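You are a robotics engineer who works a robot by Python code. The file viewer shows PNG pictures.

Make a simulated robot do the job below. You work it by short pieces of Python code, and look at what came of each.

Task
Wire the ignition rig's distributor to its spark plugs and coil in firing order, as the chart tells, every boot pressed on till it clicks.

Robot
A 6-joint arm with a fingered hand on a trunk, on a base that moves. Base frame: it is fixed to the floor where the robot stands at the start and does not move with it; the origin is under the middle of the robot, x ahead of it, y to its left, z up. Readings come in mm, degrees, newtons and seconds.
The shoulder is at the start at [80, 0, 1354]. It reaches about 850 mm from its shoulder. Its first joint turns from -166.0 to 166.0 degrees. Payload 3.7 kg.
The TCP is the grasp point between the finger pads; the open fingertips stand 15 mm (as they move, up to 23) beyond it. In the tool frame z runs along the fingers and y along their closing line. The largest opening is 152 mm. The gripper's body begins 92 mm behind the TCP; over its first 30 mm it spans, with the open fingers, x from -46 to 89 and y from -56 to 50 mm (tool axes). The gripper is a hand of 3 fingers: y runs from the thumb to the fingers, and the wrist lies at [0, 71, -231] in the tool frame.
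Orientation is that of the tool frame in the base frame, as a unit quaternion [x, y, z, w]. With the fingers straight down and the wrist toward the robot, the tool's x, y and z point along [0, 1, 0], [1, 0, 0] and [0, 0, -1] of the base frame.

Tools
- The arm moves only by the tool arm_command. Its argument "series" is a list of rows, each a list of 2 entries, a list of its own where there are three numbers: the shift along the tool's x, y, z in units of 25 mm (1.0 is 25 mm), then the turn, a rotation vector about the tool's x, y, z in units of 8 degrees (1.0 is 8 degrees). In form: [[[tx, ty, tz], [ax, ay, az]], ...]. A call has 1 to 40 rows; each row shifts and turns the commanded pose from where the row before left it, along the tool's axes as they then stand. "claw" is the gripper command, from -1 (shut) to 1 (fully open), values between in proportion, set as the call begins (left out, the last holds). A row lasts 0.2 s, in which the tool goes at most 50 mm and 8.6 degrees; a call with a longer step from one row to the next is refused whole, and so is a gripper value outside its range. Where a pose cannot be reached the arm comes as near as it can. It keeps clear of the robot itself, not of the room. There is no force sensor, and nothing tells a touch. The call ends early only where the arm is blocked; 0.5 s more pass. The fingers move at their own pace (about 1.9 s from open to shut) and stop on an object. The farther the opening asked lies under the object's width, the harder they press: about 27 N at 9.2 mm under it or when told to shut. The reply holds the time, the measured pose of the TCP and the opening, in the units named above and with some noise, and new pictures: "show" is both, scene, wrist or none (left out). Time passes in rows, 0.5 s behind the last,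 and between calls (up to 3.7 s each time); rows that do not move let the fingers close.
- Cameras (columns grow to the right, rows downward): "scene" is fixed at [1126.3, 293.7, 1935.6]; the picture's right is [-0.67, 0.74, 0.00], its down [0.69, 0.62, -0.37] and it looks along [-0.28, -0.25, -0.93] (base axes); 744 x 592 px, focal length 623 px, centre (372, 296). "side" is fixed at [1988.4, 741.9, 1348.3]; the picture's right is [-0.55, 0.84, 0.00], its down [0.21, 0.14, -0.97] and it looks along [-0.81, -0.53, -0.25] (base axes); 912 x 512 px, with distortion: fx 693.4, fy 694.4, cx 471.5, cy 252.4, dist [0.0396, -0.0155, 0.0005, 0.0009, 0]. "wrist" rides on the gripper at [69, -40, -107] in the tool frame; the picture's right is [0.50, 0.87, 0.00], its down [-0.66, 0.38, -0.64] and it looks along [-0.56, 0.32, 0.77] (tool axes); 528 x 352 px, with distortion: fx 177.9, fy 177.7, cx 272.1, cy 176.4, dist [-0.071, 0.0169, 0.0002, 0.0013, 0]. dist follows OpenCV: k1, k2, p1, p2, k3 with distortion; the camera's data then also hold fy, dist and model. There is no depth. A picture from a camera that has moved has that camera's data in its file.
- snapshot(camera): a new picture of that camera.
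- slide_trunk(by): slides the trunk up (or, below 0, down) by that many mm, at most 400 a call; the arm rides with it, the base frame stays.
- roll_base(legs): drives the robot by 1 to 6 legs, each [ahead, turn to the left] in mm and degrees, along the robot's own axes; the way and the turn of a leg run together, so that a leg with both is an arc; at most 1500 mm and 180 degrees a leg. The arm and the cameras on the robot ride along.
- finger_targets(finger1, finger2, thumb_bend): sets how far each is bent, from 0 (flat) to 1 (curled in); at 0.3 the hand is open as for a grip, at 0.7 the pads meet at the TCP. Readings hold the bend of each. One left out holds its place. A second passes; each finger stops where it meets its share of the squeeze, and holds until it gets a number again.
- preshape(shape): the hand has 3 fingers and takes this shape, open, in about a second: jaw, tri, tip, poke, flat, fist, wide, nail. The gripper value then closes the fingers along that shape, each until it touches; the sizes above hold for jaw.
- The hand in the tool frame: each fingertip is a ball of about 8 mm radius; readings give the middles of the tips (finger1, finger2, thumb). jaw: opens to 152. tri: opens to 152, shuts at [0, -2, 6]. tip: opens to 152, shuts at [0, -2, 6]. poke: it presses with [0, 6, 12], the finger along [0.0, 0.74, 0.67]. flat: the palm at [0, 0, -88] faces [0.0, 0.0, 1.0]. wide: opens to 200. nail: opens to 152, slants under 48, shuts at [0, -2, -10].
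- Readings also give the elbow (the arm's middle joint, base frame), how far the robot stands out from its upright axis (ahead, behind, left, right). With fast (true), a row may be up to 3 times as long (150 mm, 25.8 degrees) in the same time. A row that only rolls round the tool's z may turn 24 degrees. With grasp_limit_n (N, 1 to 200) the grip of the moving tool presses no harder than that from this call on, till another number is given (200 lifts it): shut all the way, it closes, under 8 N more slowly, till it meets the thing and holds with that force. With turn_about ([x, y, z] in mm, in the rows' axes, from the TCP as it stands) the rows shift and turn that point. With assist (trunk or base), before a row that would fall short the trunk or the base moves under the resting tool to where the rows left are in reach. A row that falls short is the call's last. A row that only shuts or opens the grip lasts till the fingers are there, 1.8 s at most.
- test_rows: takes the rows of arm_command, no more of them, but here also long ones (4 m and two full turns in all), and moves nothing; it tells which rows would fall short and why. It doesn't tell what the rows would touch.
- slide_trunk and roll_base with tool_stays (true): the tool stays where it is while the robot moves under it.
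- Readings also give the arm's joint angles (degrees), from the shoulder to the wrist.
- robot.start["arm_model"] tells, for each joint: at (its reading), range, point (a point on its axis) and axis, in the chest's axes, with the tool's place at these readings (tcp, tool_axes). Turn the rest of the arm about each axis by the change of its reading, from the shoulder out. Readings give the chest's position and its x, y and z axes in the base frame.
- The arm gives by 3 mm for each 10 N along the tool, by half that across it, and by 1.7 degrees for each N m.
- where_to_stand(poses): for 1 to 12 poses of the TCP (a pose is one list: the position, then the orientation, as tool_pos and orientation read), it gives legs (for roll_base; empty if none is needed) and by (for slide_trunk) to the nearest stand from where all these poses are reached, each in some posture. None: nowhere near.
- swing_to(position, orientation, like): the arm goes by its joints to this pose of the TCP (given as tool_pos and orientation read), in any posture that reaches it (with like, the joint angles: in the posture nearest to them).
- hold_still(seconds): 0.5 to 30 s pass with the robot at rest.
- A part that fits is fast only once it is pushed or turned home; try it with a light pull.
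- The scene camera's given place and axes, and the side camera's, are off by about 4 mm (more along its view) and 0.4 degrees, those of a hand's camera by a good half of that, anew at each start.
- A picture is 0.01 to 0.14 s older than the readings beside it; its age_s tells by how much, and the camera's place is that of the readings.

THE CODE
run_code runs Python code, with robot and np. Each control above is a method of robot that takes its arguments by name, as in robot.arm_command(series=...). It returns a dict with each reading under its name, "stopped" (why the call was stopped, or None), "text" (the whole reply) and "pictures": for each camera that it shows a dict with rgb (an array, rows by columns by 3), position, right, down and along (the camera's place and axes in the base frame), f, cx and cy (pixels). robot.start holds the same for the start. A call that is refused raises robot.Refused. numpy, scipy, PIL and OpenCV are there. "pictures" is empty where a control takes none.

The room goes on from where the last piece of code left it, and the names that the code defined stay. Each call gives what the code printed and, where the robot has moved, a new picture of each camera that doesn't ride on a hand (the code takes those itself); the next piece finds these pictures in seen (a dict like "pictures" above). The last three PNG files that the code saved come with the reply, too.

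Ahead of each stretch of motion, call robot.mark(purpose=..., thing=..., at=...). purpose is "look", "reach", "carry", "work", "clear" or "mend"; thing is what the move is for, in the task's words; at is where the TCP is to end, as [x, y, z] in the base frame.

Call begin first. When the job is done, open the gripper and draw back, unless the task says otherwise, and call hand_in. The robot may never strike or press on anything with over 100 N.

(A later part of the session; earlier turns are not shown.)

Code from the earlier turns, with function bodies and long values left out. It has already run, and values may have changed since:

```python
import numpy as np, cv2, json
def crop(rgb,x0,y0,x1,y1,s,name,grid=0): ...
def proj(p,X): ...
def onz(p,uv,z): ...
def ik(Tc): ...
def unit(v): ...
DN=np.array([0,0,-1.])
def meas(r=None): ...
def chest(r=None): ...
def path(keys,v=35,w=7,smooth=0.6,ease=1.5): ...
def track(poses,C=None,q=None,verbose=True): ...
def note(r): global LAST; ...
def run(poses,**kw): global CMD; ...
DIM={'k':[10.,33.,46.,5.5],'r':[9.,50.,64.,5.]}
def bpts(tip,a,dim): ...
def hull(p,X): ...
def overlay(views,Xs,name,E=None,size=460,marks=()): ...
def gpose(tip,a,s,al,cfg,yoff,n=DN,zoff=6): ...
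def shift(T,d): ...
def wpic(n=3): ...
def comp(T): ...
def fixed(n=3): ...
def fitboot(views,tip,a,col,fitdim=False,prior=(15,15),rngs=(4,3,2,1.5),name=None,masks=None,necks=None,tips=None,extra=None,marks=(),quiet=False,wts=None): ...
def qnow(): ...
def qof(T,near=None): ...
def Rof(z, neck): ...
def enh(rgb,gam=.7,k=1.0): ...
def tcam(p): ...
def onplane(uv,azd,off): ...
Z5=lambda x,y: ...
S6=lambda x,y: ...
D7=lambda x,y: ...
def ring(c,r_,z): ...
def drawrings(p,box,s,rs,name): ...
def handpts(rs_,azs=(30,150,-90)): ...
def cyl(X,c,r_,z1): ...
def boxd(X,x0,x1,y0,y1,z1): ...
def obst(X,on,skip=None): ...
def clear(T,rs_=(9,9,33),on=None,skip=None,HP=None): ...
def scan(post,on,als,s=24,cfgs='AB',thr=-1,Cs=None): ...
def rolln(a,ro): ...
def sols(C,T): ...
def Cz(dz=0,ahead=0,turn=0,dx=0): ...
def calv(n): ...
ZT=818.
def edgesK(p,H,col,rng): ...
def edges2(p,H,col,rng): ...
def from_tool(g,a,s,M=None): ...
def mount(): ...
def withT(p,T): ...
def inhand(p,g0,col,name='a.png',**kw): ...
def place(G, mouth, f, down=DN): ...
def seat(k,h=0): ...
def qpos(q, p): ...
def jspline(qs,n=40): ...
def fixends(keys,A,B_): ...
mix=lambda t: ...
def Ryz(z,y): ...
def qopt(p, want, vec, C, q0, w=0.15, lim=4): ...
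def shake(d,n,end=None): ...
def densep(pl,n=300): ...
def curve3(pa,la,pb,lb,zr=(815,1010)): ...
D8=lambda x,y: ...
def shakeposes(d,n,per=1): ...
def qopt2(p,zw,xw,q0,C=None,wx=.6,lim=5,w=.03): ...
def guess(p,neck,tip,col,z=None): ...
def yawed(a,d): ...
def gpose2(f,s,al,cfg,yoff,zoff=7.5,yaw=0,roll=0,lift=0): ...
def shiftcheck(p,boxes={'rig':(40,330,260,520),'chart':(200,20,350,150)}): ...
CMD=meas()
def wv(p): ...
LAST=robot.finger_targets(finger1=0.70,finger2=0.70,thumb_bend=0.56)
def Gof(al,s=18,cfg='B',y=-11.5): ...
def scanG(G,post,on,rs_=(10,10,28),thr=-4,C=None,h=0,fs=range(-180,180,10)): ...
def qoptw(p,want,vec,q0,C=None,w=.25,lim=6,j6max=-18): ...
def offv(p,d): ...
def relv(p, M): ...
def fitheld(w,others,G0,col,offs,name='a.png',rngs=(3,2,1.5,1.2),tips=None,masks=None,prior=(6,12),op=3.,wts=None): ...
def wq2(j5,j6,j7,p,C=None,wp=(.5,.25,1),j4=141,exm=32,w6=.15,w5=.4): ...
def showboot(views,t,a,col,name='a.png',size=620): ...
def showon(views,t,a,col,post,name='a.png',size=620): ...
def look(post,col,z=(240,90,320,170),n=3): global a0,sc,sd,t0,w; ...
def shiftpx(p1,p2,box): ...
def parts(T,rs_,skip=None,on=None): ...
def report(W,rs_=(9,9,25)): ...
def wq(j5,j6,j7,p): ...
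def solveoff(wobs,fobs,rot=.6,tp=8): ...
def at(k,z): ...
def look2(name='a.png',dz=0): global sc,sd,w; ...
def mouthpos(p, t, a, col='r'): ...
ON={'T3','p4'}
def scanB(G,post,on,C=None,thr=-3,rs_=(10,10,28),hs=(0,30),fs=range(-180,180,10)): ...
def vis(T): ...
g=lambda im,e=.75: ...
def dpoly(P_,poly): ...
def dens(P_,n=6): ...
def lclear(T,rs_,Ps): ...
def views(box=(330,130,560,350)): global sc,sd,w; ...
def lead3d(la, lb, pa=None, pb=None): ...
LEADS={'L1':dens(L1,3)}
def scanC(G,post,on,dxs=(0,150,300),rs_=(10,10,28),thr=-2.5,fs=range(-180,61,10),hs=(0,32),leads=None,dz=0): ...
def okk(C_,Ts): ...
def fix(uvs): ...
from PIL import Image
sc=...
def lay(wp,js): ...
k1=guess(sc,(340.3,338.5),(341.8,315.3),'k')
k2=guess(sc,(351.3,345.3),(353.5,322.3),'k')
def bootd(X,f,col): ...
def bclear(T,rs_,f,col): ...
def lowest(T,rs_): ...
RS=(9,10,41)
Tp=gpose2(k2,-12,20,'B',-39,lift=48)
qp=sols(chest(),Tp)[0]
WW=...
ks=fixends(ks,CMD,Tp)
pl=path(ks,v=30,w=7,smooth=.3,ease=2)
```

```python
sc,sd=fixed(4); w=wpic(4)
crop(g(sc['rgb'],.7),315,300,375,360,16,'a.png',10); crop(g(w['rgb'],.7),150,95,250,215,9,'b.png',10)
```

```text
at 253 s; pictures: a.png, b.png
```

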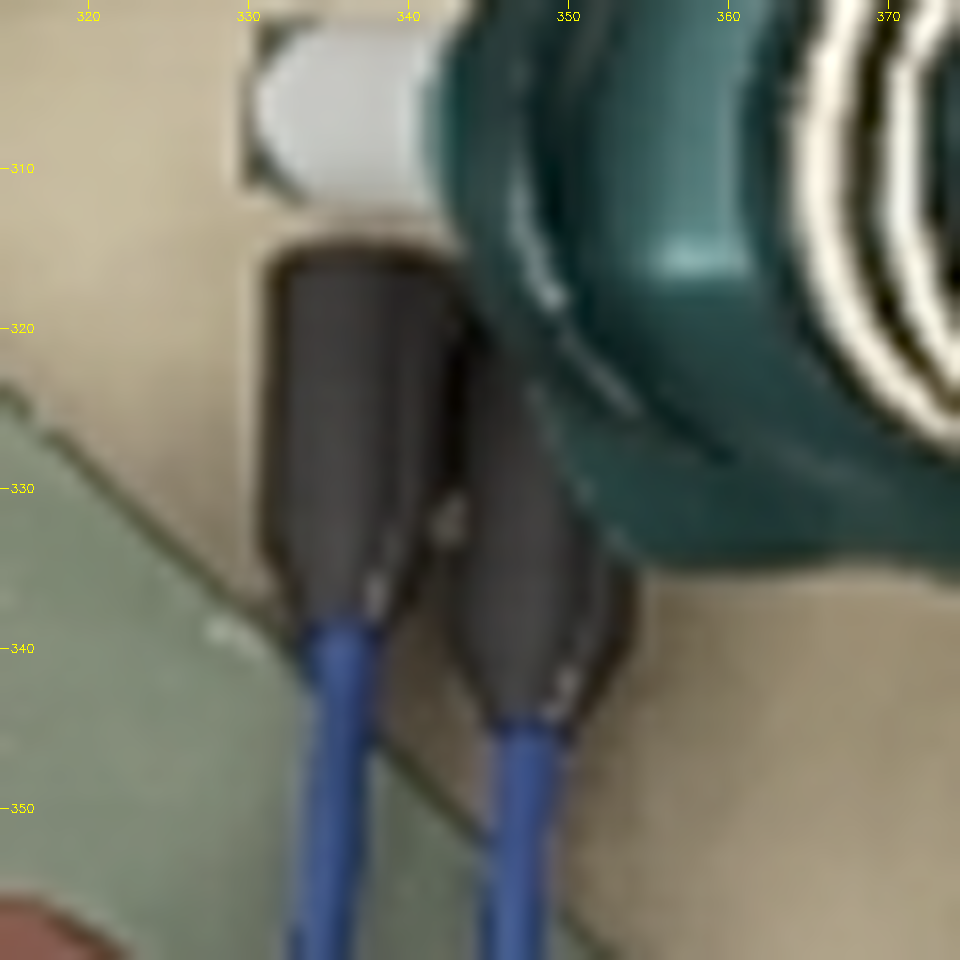

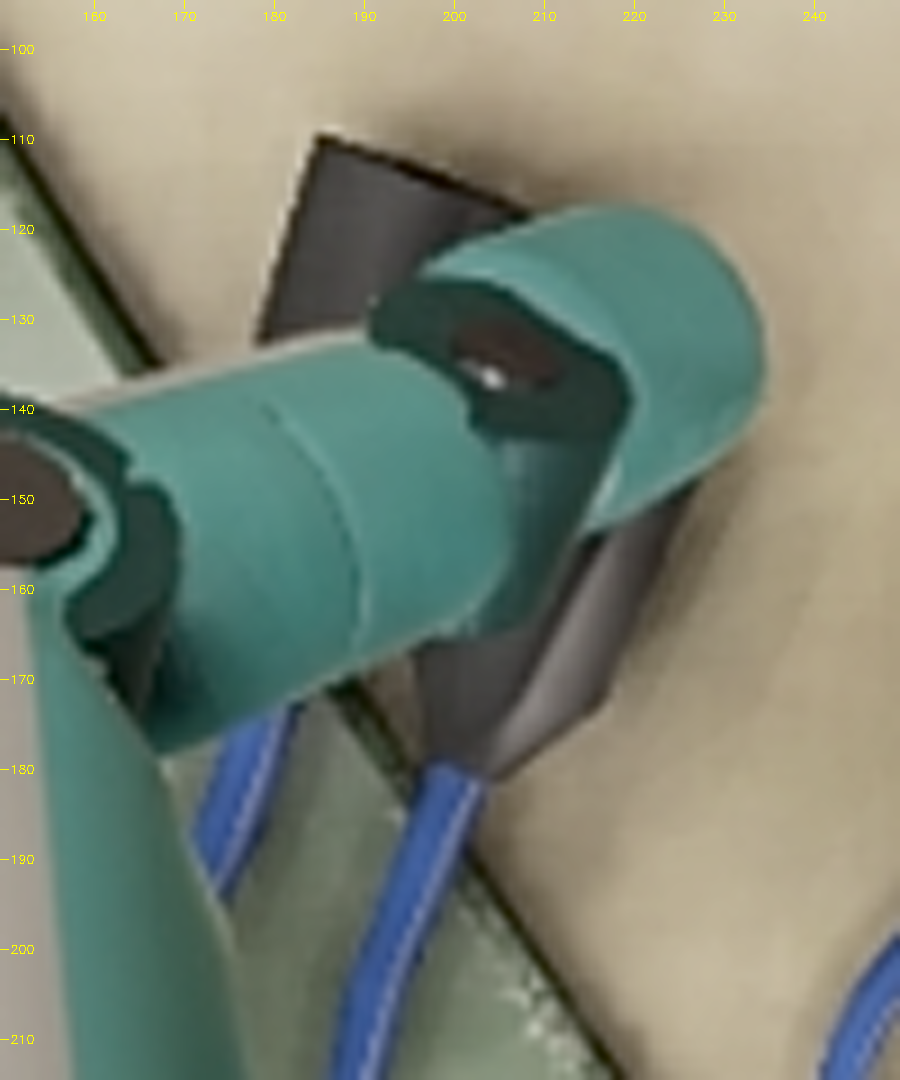

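```python
k1=guess(sc,(336,338.3),(337,315.3),'k'); k2=guess(sc,(347.6,344.5),(348.6,321.5),'k')
for k in (k1,k2): print(k[0],k[1]*100,np.degrees(np.arctan2(k[1][1],k[1][0]))%360,'neck',k[0]-k[1]*46.1,proj(wv(w),k[0]-k[1]*46.1))
print(onz(wv(w),(200.3,179.5),829.2))
overlay([wv(w),sc],[bpts(*k1,DIM['k']),bpts(*k2,DIM['k'])],'a.png',None) if False else None
im=cv2.resize(np.ascontiguousarray(g(w['rgb'],.7)[95:215,150:250]),None,fx=9,fy=9,interpolation=cv2.INTER_CUBIC)
for k in (k1,k2):
    h=hull(wv(w),bpts(*k,DIM['k'])); cv2.polylines(im,[((np.array(h)-[150,95]+.5)*9).astype(np.int32)],True,(255,255,0),1)
Image.fromarray(im).save('a.png')
print([onz(wv(w),uv,826) for uv in [(150,108),(165,133),(187,171),(215,213)]],[onz(sc,uv,826) for uv in [(316,324.5),(338,346),(350,357)]])
```

```text
[877.8 -22.3 829.2] [-75.2 -65.9   0. ] 221.20220302610764 neck [912.5   8.1 829.2] [184.1 159.8]
[872.    2.2 829.2] [-75.7 -65.3   0. ] 220.80016836107134 neck [906.9  32.3 829.2] [202.5 177.4]
[910.1  33.3 829.2]
[array([913.4, -45.7, 826. ]), array([914.7, -21.6, 826. ]), array([918. ,  19.9, 826. ]), array([919.7,  77.8, 826. ])] [array([917.3, -39.6, 826. ]), array([920. ,  20.1, 826. ]), array([920.4,  51. , 826. ])]
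at 253 s; pictures: a.png
```

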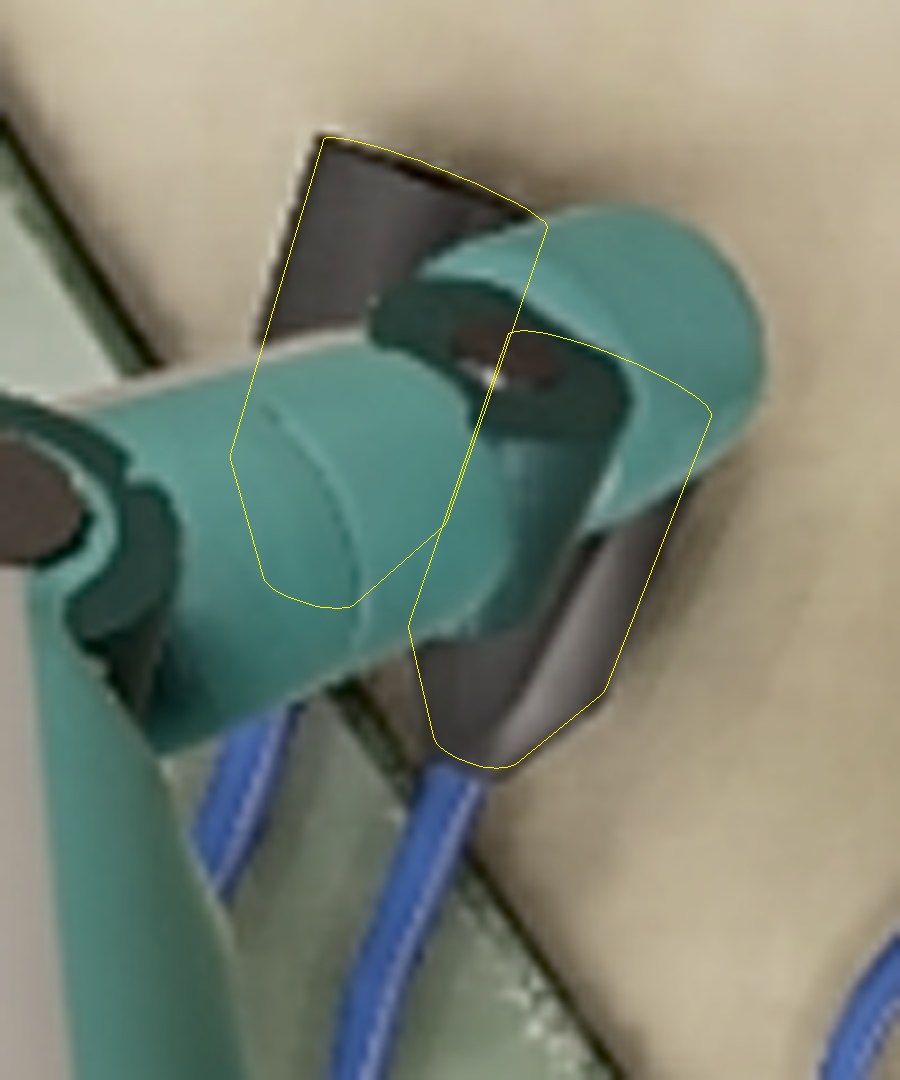

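```python
def thumbpose(f,s,l,al,yaw=0,lift=0,yt=-41.2):
    a=f[1]; left=np.cross(a,DN); left=-left if left[0]<0 and False else left
    lf=np.array([-a[1],a[0],0])   # left of the boot's pointing direction, seen from above
    c=f[0]-a*s+lf*l; aa=yawed(a,yaw); return shift(gpose(c,aa,0,al,'B',yt,DN,7.5),[0,0,lift])
LB=dens(np.array([onz(sc,uv,821.5) for uv in [(412,275),(403,293),(395,305),(385,326),(383,345),(378,360),(383,372),(392,374)]]))
KS=[thumbpose(k2,-13,-1,12,lift=16),thumbpose(k2,-11.5,0,8,lift=1),thumbpose(k2,-8,8,8,lift=.5),thumbpose(k2,-4,15,10,lift=.5),thumbpose(k2,5,18,14,lift=.5)]
for T in KS+[thumbpose(k2,12,10,22,-6,lift=1),thumbpose(k2,18,2.5,30,-12,lift=2)]: print(T[:3,3],bclear(T,RS,k1,'k'),bclear(T,RS,k2,'k'),lowest(T,RS),lclear(T,RS,LB),parts(T,RS)['th'],[q.round().tolist() for q in sols(chest(),T)])
print(meas()[:3,3]-CMD[:3,3])
```

```text
[835.8  26.7 852.5] [53.1, 52.1, 10.2] [36.2, 30.8, 6.2] [22.3, 18.9, 20.7] 21.1 (20.7, 'table') [[15.0, 5.0, 0.0, 107.0, 26.0, -79.0, 123.0]]
[837.2  26.6 837.6] [49.5, 49.3, 2.4] [31.5, 27.1, 1.3] [6.8, 4.5, 5.7] 11.6 (5.7, 'table') [[16.0, 6.0, 0.0, 102.0, 29.0, -79.0, 122.0]]
[845.   22.8 837.1] [41.1, 41.3, -5.2] [22.8, 19.0, -1.2] [6.3, 4.0, 5.2] 17.0 (5.2, 'table') [[15.0, 7.0, 0.0, 101.0, 28.0, -78.0, 124.0]]
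[852.8  20.3 837.1] [34.0, 34.3, -11.4] [14.8, 12.0, -2.7] [6.5, 3.7, 5.2] 21.5 (5.2, 'table') [[13.0, 6.0, 0.0, 102.0, 26.0, -76.0, 124.0]]
[862.   24.2 837. ] [31.0, 31.2, -14.3] [8.9, 9.0, -1.3] [7.0, 3.1, 5.2] 22.1 (5.2, 'table') [[10.0, 3.0, 0.0, 105.0, 23.0, -72.0, 125.0]]
[866.4  37.9 837.2] [39.4, 39.8, -7.2] [17.3, 15.9, -9.1] [8.5, 2.3, 5.6] 14.2 (5.6, 'table') [[2.0, -3.0, 0.0, 110.0, 10.0, -63.0, 134.0]]
[870.7  50.  837.7] [46.8, 50.2, -0.9] [24.8, 22.7, -15.1] [10.4, 2.2, 6.5] 7.0 (6.5, 'table') [[-7.0, -7.0, 0.0, 111.0, -8.0, -56.0, 149.0]]
[-0.2 -2.4 -0.4]
at 253 s; pictures: none, as the robot has not moved
```

```python
dv=meas()[:3,3]-CMD[:3,3]
pl=path([CMD]+[shift(T,-dv) for T in KS[:2]],v=14,w=4,smooth=.3,ease=1)+path([shift(T,-dv) for T in KS[1:]],v=6,w=3,smooth=.3,ease=1)
track(pl)
robot.mark(purpose="reach",thing="black boot of the coil lead (thumb parts it from its neighbour)",at=KS[-1][:3,3].round().tolist())
r=run(pl); print(r['fingertips'])
sc,sd=fixed(2); w=wpic(3)
crop(g(sc['rgb'],.7),300,280,400,380,9,'a.png',10); crop(g(w['rgb'],.7),130,50,340,230,5,'b.png',10)
```

```text
rows 11 maxstep 3.8 minmarg 31.8 end [  9.5   2.2   0.  105.8  22.8 -72.5 125.3]
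t 256.0 pos [860.3, 24.6, 837.3] dev [-1.9 -2.  -0.1] ang [-0.2 -0.1 -0.7] q [9.6, 2.5, 0.0, 105.5, 22.6, -72.2, 125.8] stopped None
[[8.1, 5.2, 7.5], [-7.3, 4.1, 5.7], [0.1, -39.3, 4.9]]
at 257 s; pictures: scene, side, a.png, b.png
```

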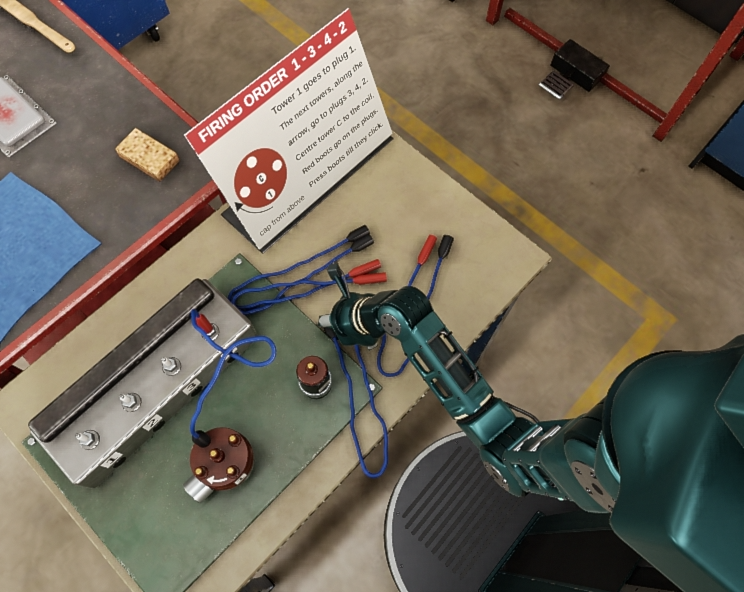

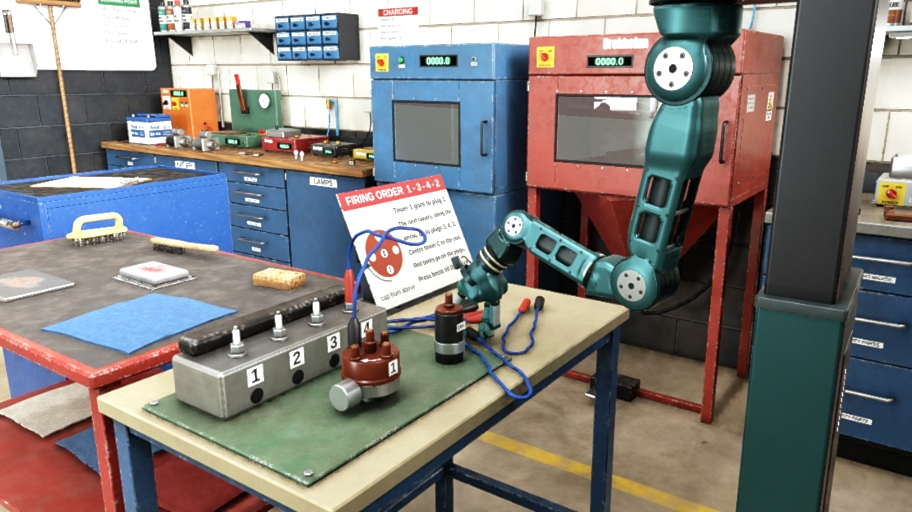

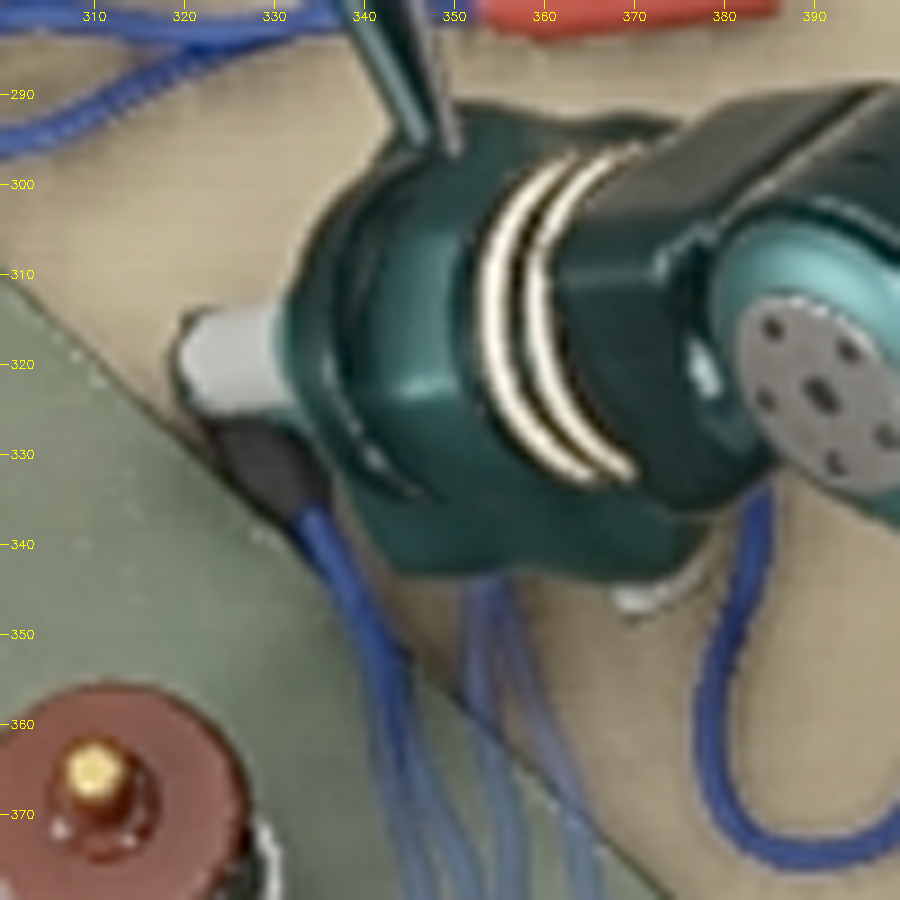

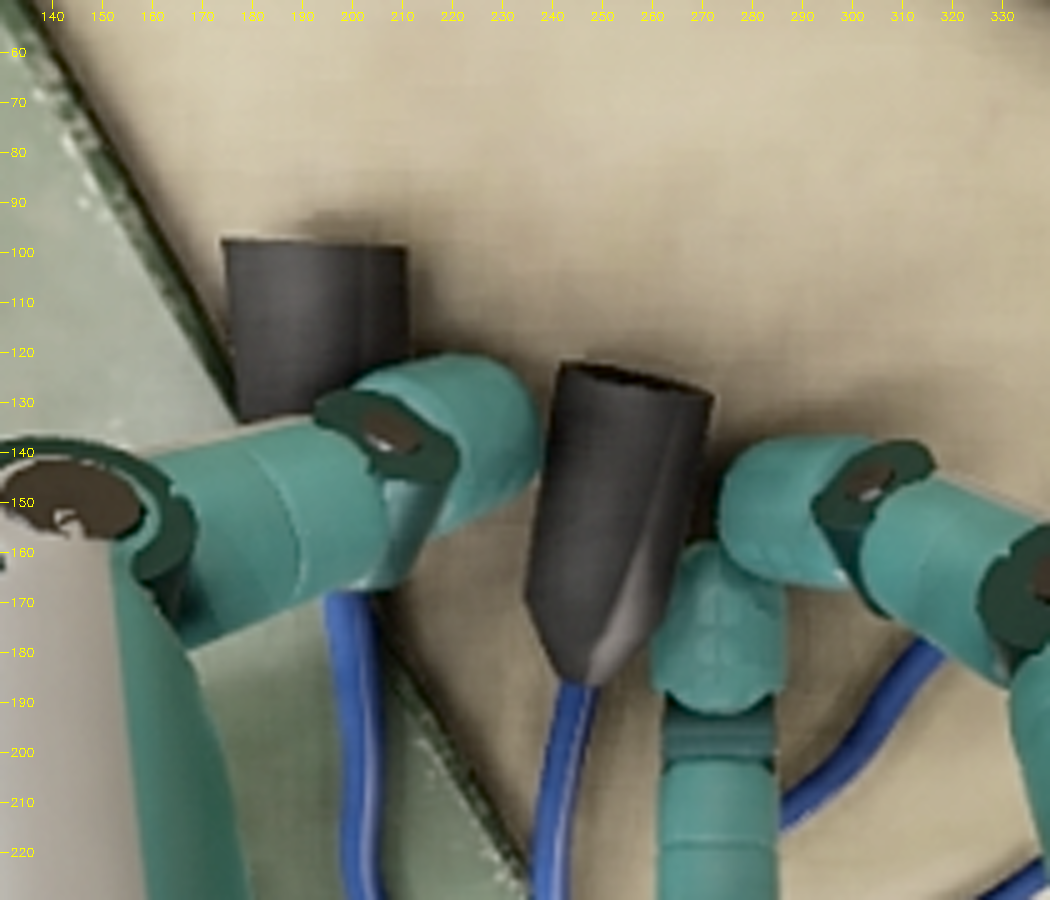

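```python
sc,sd=fixed(2); w=wpic(4)
k2=guess(wv(w),(245.5,186),(257,126),'k'); print(k2)
k2=fitboot([wv(w)],*k2,'k',name='a.png',prior=(6,10))
M=meas(); print((np.array(LAST['fingertips'])@M[:3,:3].T+M[:3,3]))
crop(sd['rgb'],440,290,560,410,8,'b.png',10); crop(sc['rgb'],290,290,430,500,5,'c.png',20)
print([onz(wv(w),uv,826) for uv in [(137,55),(160,95),(176,126),(207,175),(234,222)]])
```

```text
(array([862.8,  -3.4, 829.2]), array([-0.6, -0.8,  0. ]))
tip [861.7  -5.4 830.5] az 236.2 el -3.0 a [-55.6 -83.   -5.3] [(148, 0.15)]
[[849.6  22.3 832. ]
 [862.   31.4 830. ]
 [884.7  -6.3 832.7]]
[array([912.2, -71.4, 826. ]), array([912.7, -47.4, 826. ]), array([914.4, -26.2, 826. ]), array([914. ,  16.3, 826. ]), array([916.6,  69.8, 826. ])]
at 257 s; pictures: a.png, b.png, c.png
```

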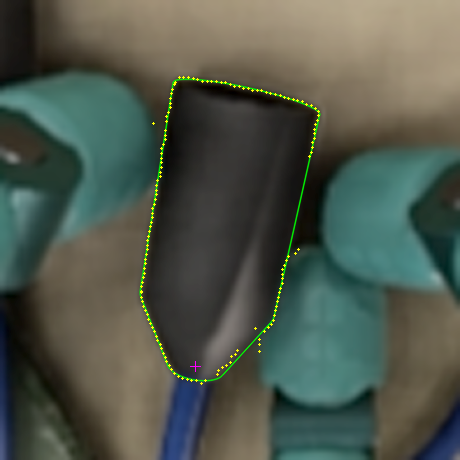

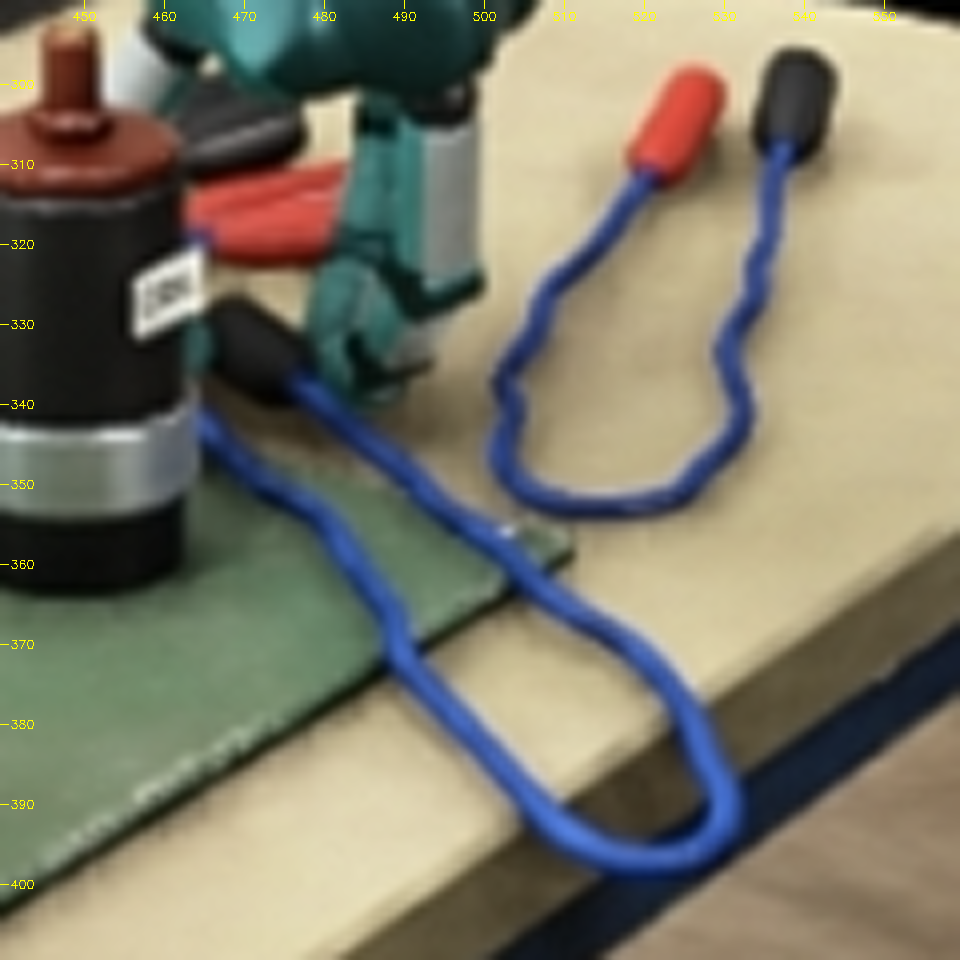

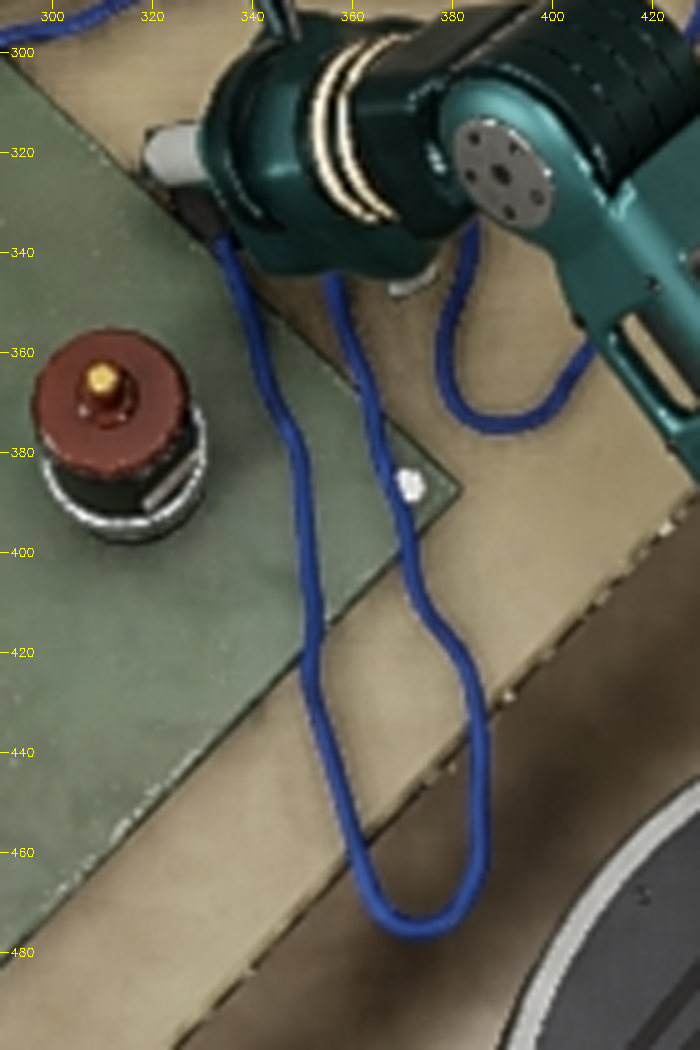

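```python
a_=unit([k2[1][0],k2[1][1],0]); t_=np.array([*k2[0][:2],830.7]); lf=np.array([-a_[1],a_[0],0])
kf=(t_-lf*12,a_)
Tg=gpose2(kf,20,30,'B',-13.5,yaw=-7,lift=1.3)
print(Tg[:3,3],bclear(Tg,RS,k2[:2],'k'),lowest(Tg,RS),lclear(Tg,RS,LB),clear(Tg,RS),sols(chest(),Tg))
dv=np.array([-.3,-2.4,-.4])
pl=path([CMD,shift(Tg,-dv)],v=6,w=4,smooth=0,ease=1); track(pl); print([lowest(shift(T,dv),RS) for T in pl])
robot.mark(purpose="reach",thing="black boot of the coil lead",at=Tg[:3,3].round().tolist())
r=run(pl); print(r['fingertips'])
sc,sd=fixed(2); w=wpic(3)
k3=fitboot([wv(w)],*kf[:2],'k',name='a.png',prior=(10,15),rngs=(12,8,4,2,1.5))
crop(g(w['rgb'],.7),130,50,340,230,5,'b.png',10); crop(sc['rgb'],290,290,430,500,5,'c.png',20)
M=meas(); print((np.array(LAST['fingertips'])@M[:3,:3].T+M[:3,3]))
```

```text
[855.   29.6 838.5] [11.9, 10.3, -3.7] [11.2, 3.0, 7.3] 9.4 (3.0, 'table', 'f2') [array([  6.8,  -6.2,   0. , 110. ,  21.1, -59.9, 110.2])]
rows 6 maxstep 3.3 minmarg 36.5 end [  6.8  -6.6   0.  110.5  21.1 -60.  110.2]
[[7.5, 3.1, 5.5], [8.3, 3.0, 6.0], [9.1, 2.9, 6.4], [9.9, 2.9, 6.8], [10.8, 2.9, 7.1], [11.2, 3.0, 7.3]]
t 258.8 pos [857.7, 31.6, 839.0] dev [ 2.4 -0.4  0.1] ang [ 0.  -0.1  0. ] q [7.0, -6.5, 0.0, 110.4, 21.3, -60.0, 110.1] stopped None
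[[8.1, 5.2, 7.5], [-7.3, 4.1, 5.7], [0.1, -39.2, 5.4]]
tip [860.2  -3.  830.5] az 236.9 el -4.7 a [-54.4 -83.5  -8.3] [(168, 0.12)]
[[846.7  26.8 836.5]
 [856.9  36.9 830.4]
 [885.6   3.9 834.4]]
at 260 s; pictures: scene, side, a.png, b.png, c.png
```

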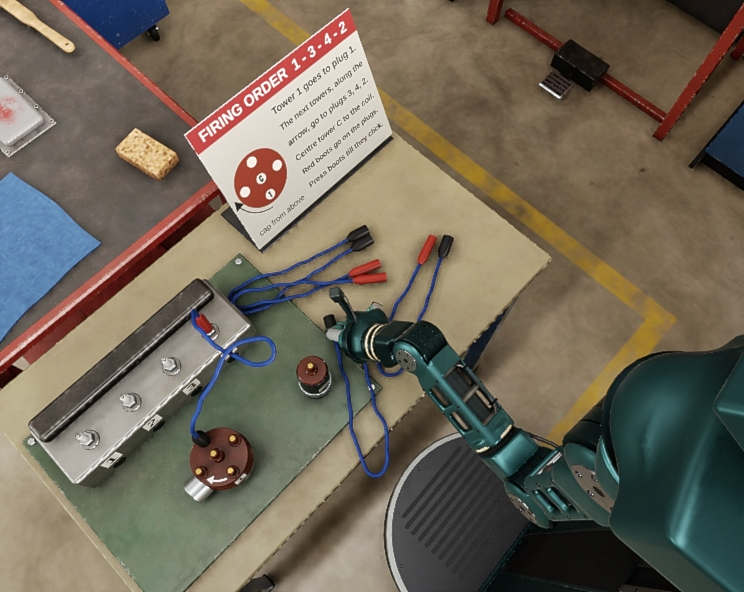

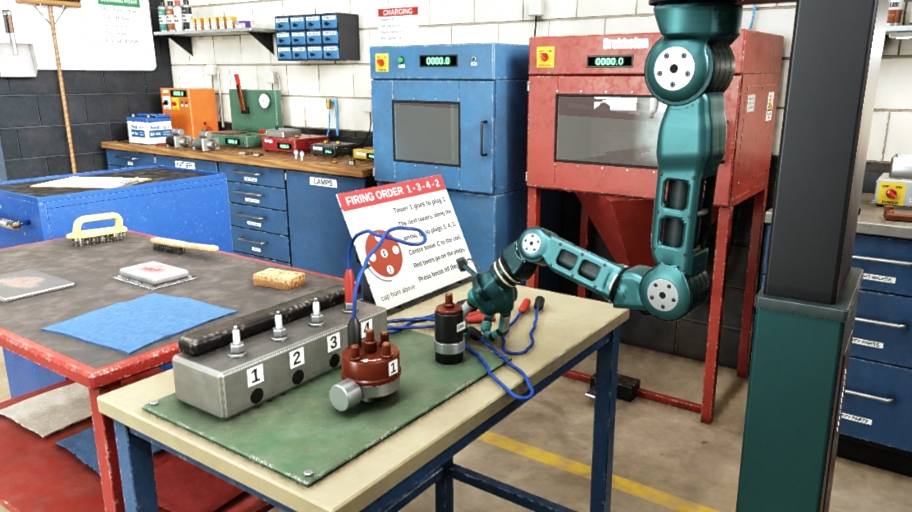

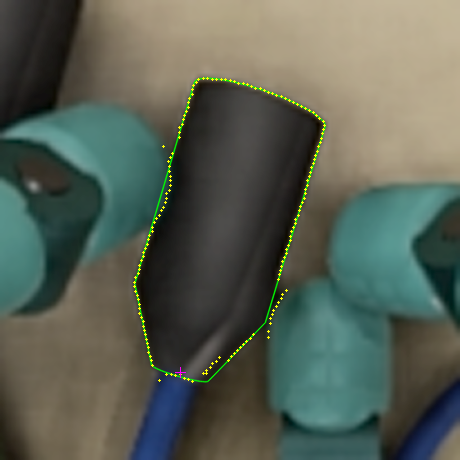

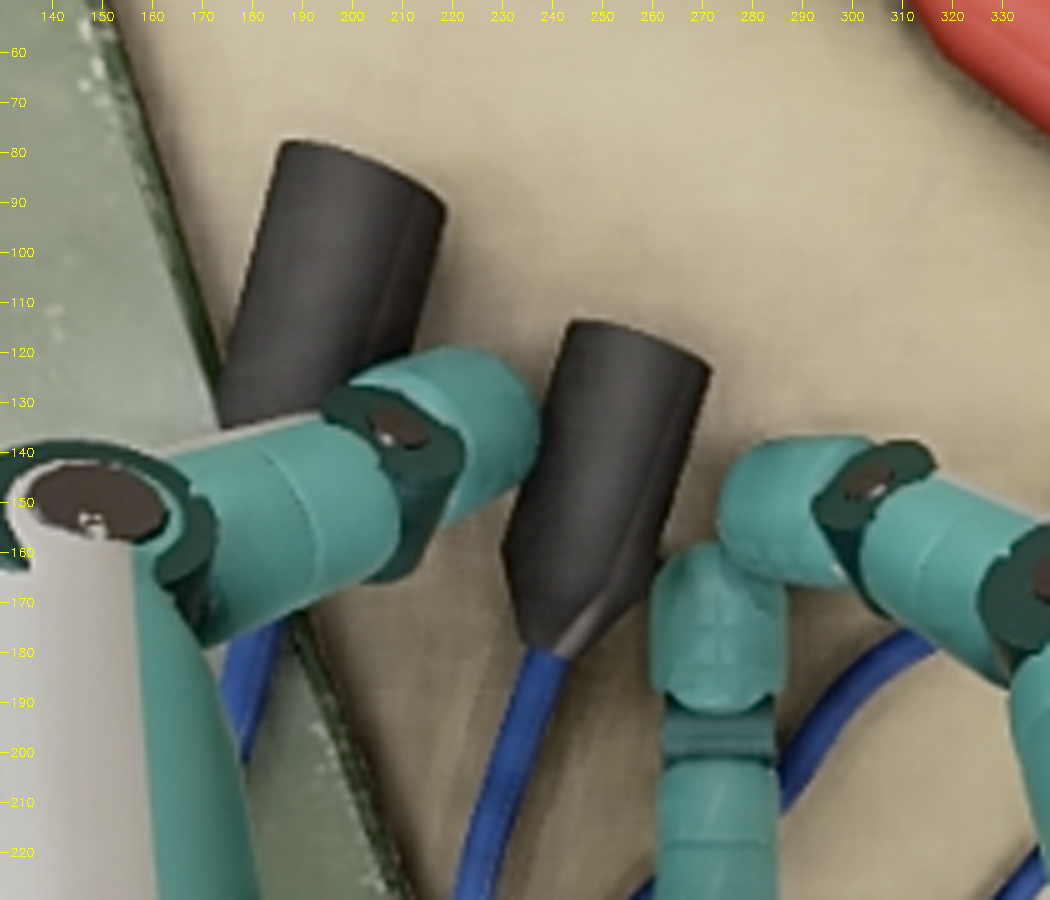

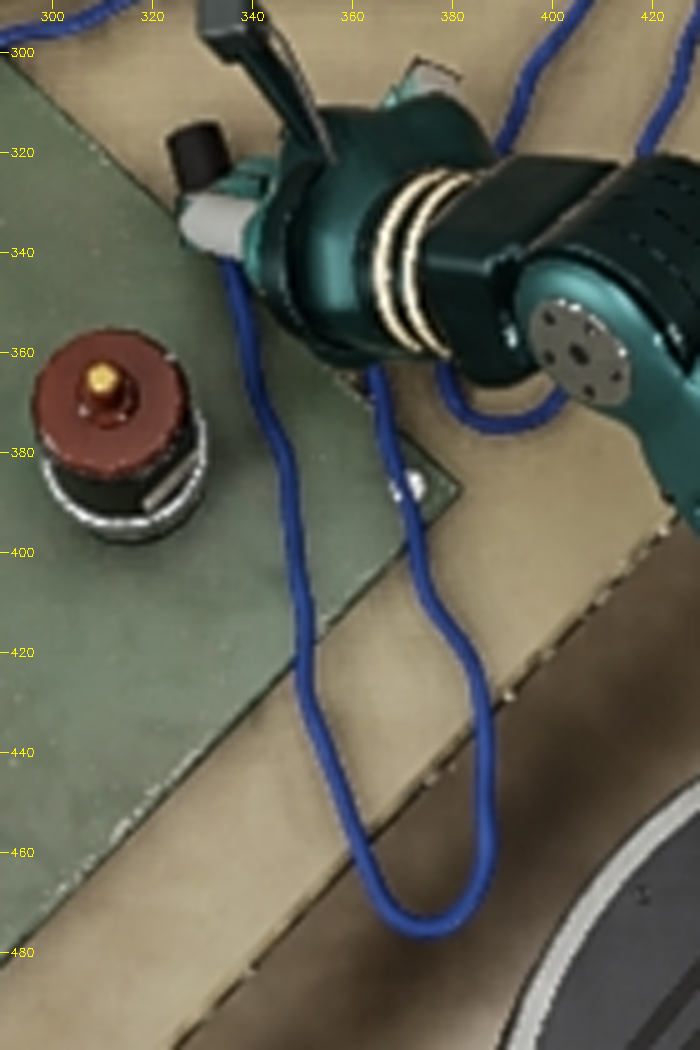

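```python
r=robot.finger_targets(finger1=0.70,finger2=0.70,thumb_bend=0.75); note(r); print(r['fingertips'],r['bend'])
w=wpic(4)
G=inhand(w,Gof(28,23,'B',-13.5),'k',rngs=(8,5,3,2,1.5))
crop(g(w['rgb'],.7),130,50,340,230,5,'b.png',10)
```

```text
t 260.9 pos [857.8, 29.7, 840.1] dev [ 2.5 -2.3  1.2] ang [-0.1 -0.2  0.2] q [6.9, -6.5, 0.0, 110.6, 21.6, -60.0, 110.0] stopped None
[[8.1, 5.2, 7.5], [-9.0, 5.2, 7.6], [0.0, -25.7, 11.0]] [0.69, 0.68, 0.66]
mouth in tool [ 18.5 -11.4  21.8] axis [86.7  4.1 49.7] tilt 29.8 tips s [15.4 30.2 22. ] dist [18.8 18.  13.4] h [-7.7  0.9  0.1]
at 261 s; pictures: scene, side, a.png, b.png
```

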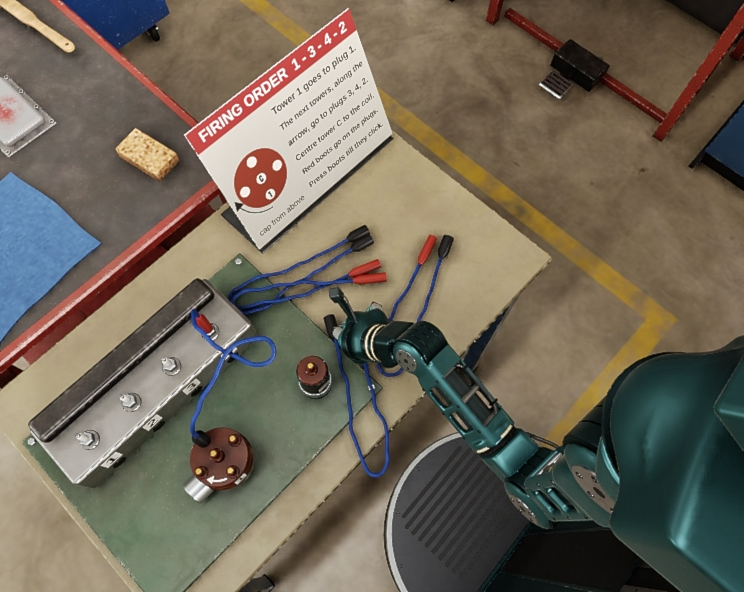

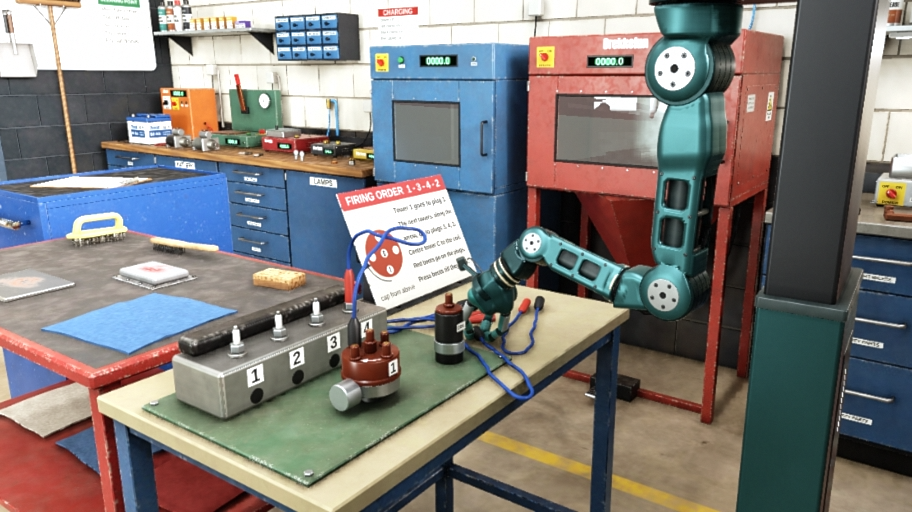

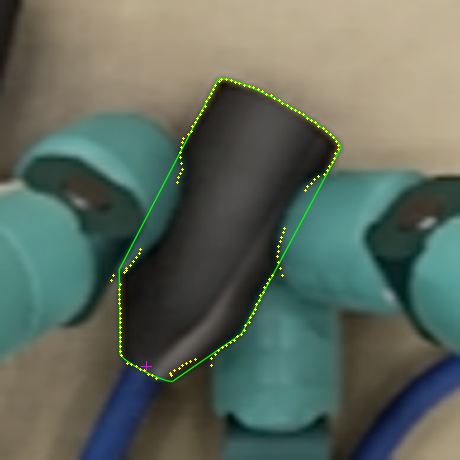

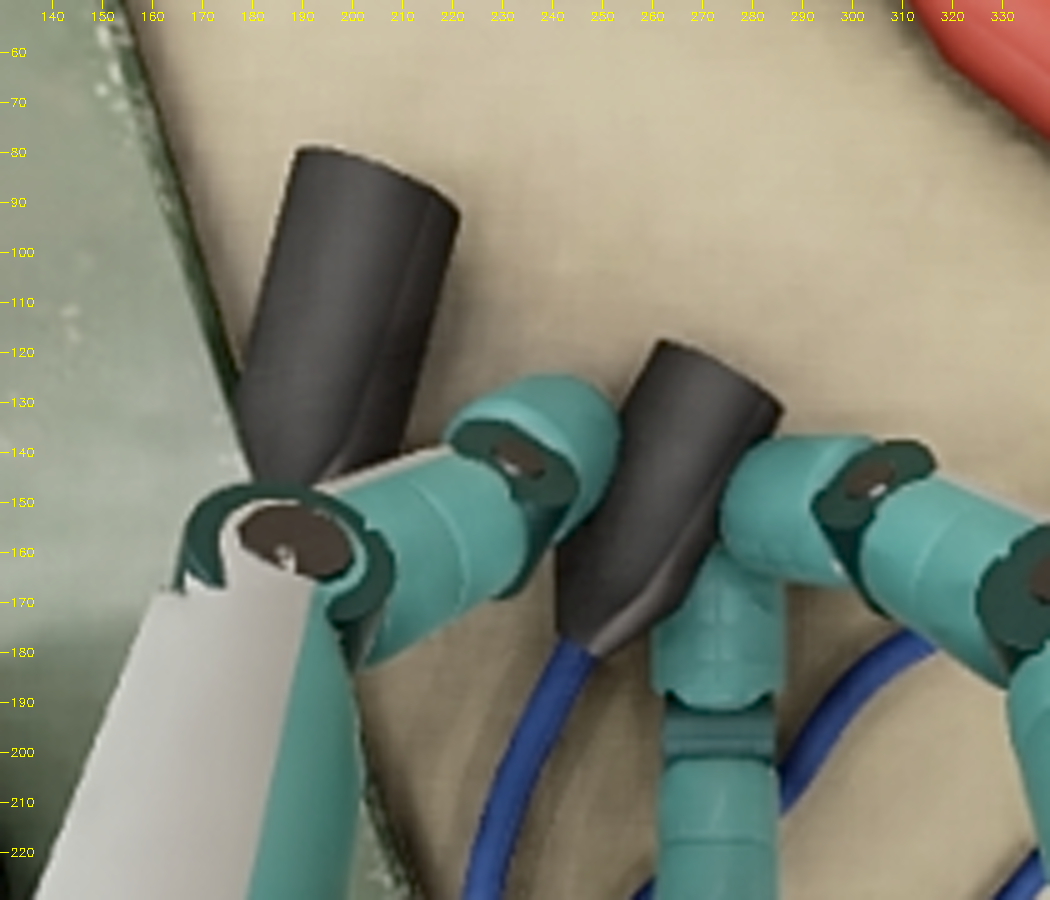

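```python
scanC(G,'C',ON,dxs=(0,),fs=range(-110,-29,5),rs_=(10,10,32))
for f_ in (-90,-85,-80,-70,-45):
    for h in (0,32,80):
        T=place(G,seat('C',h),f_); print(f_,h,T[:3,3],[q.round().tolist() for q in ik(np.linalg.inv(chest())@T)],parts(T,(10,10,30),skip='C') if h==0 else '')
print(LEADS['L1'][::len(LEADS['L1'])//16])
```

```text
C ['T3', 'p4'] -85:6/L29[X] -80:3/L27[X] -75:0/L26[X] -70:-2/L24[X] -35:-2/L12[X] -30:-1/L10[X]
-90 0 [1211.3   36.4  954.4] [[-63.0, 21.0, 0.0, 81.0, -72.0, -110.0, -27.0]] {'f1': (8.6, 'T1'), 'f2': (19.5, 'T2'), 'th': (14.7, 'T4'), 'palm': (74.1, 'T1'), 'wrist': (146.6, 'T1'), 'cam': (86.2, 'cap')}
-90 32 [1211.3   36.4  986.4] [[-63.0, 22.0, 0.0, 87.0, -74.0, -112.0, -34.0]] 
-90 80 [1211.3   36.4 1034.4] [[-63.0, 24.0, 0.0, 94.0, -78.0, -114.0, -44.0]] 
-85 0 [1210.3   37.4  954.4] [[-63.0, 17.0, 0.0, 86.0, -72.0, -106.0, -31.0]] {'f1': (5.8, 'T1'), 'f2': (19.6, 'T2'), 'th': (14.4, 'T4'), 'palm': (73.6, 'T1'), 'wrist': (146.0, 'T1'), 'cam': (86.2, 'cap')}
-85 32 [1210.3   37.4  986.4] [[-63.0, 18.0, 0.0, 92.0, -74.0, -108.0, -37.0]] 
-85 80 [1210.3   37.4 1034.4] [[-63.0, 21.0, 0.0, 99.0, -77.0, -110.0, -47.0]] 
-80 0 [1209.3   38.4  954.4] [[-62.0, 14.0, 0.0, 91.0, -71.0, -101.0, -34.0]] {'f1': (3.0, 'T1'), 'f2': (19.8, 'T2'), 'th': (14.3, 'T4'), 'palm': (73.4, 'T1'), 'wrist': (145.5, 'T1'), 'cam': (86.2, 'cap')}
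-80 32 [1209.3   38.4  986.4] [[-62.0, 15.0, 0.0, 97.0, -73.0, -103.0, -41.0]] 
-80 80 [1209.3   38.4 1034.4] [[-62.0, 18.0, 0.0, 104.0, -75.0, -106.0, -50.0]] 
-70 0 [1207.1   40.   954.4] [[-60.0, 8.0, 0.0, 100.0, -68.0, -91.0, -41.0]] {'f1': (-1.9, 'T1'), 'f2': (20.6, 'T2'), 'th': (14.5, 'T4'), 'palm': (73.8, 'T1'), 'wrist': (145.4, 'T1'), 'cam': (86.2, 'cap')}
-70 32 [1207.1   40.   986.4] [[-60.0, 9.0, 0.0, 105.0, -69.0, -93.0, -47.0]] 
-70 80 [1207.1   40.  1034.4] [[-60.0, 12.0, 0.0, 112.0, -69.0, -97.0, -56.0]] 
-45 0 [1200.5   42.2  954.4] [[-46.0, -3.0, 0.0, 113.0, -50.0, -60.0, -61.0]] {'f1': (-4.0, 'T1'), 'f2': (23.7, 'T1'), 'th': (10.4, 'T3'), 'palm': (80.1, 'T1'), 'wrist': (149.5, 'T1'), 'cam': (55.4, 'coilbody')}
-45 32 [1200.5   42.2  986.4] [[-46.0, -2.0, 0.0, 118.0, -47.0, -65.0, -67.0]] 
-45 80 [1200.5   42.2 1034.4] [[-46.0, 2.0, 0.0, 126.0, -44.0, -72.0, -76.0]] 
[[1197.2   -8.2  969.1]
 [1183.   -10.3 1015.5]
 [1162.   -10.8 1045. ]
 [1141.7  -16.4 1055.1]
 [1120.5  -18.7 1064.2]
 [1100.   -23.  1075.9]
 [1079.2  -27.1 1081.9]
 [1058.3  -23.  1082.9]
 [1039.4  -11.8 1079.7]
 [1029.6    5.2 1072.2]
 [1041.5   18.2 1062.3]
 [1060.9   11.9 1060.7]
 [1072.4   -6.4 1064.6]
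 [1078.8  -28.3 1069.1]
 [1085.2  -49.1 1074.1]
 [1084.8  -72.8 1076.2]
 [1081.3 -104.4 1060.1]
 [1067.4 -137.4 1006.7]]
at 261 s; pictures: none, as the robot has not moved
```

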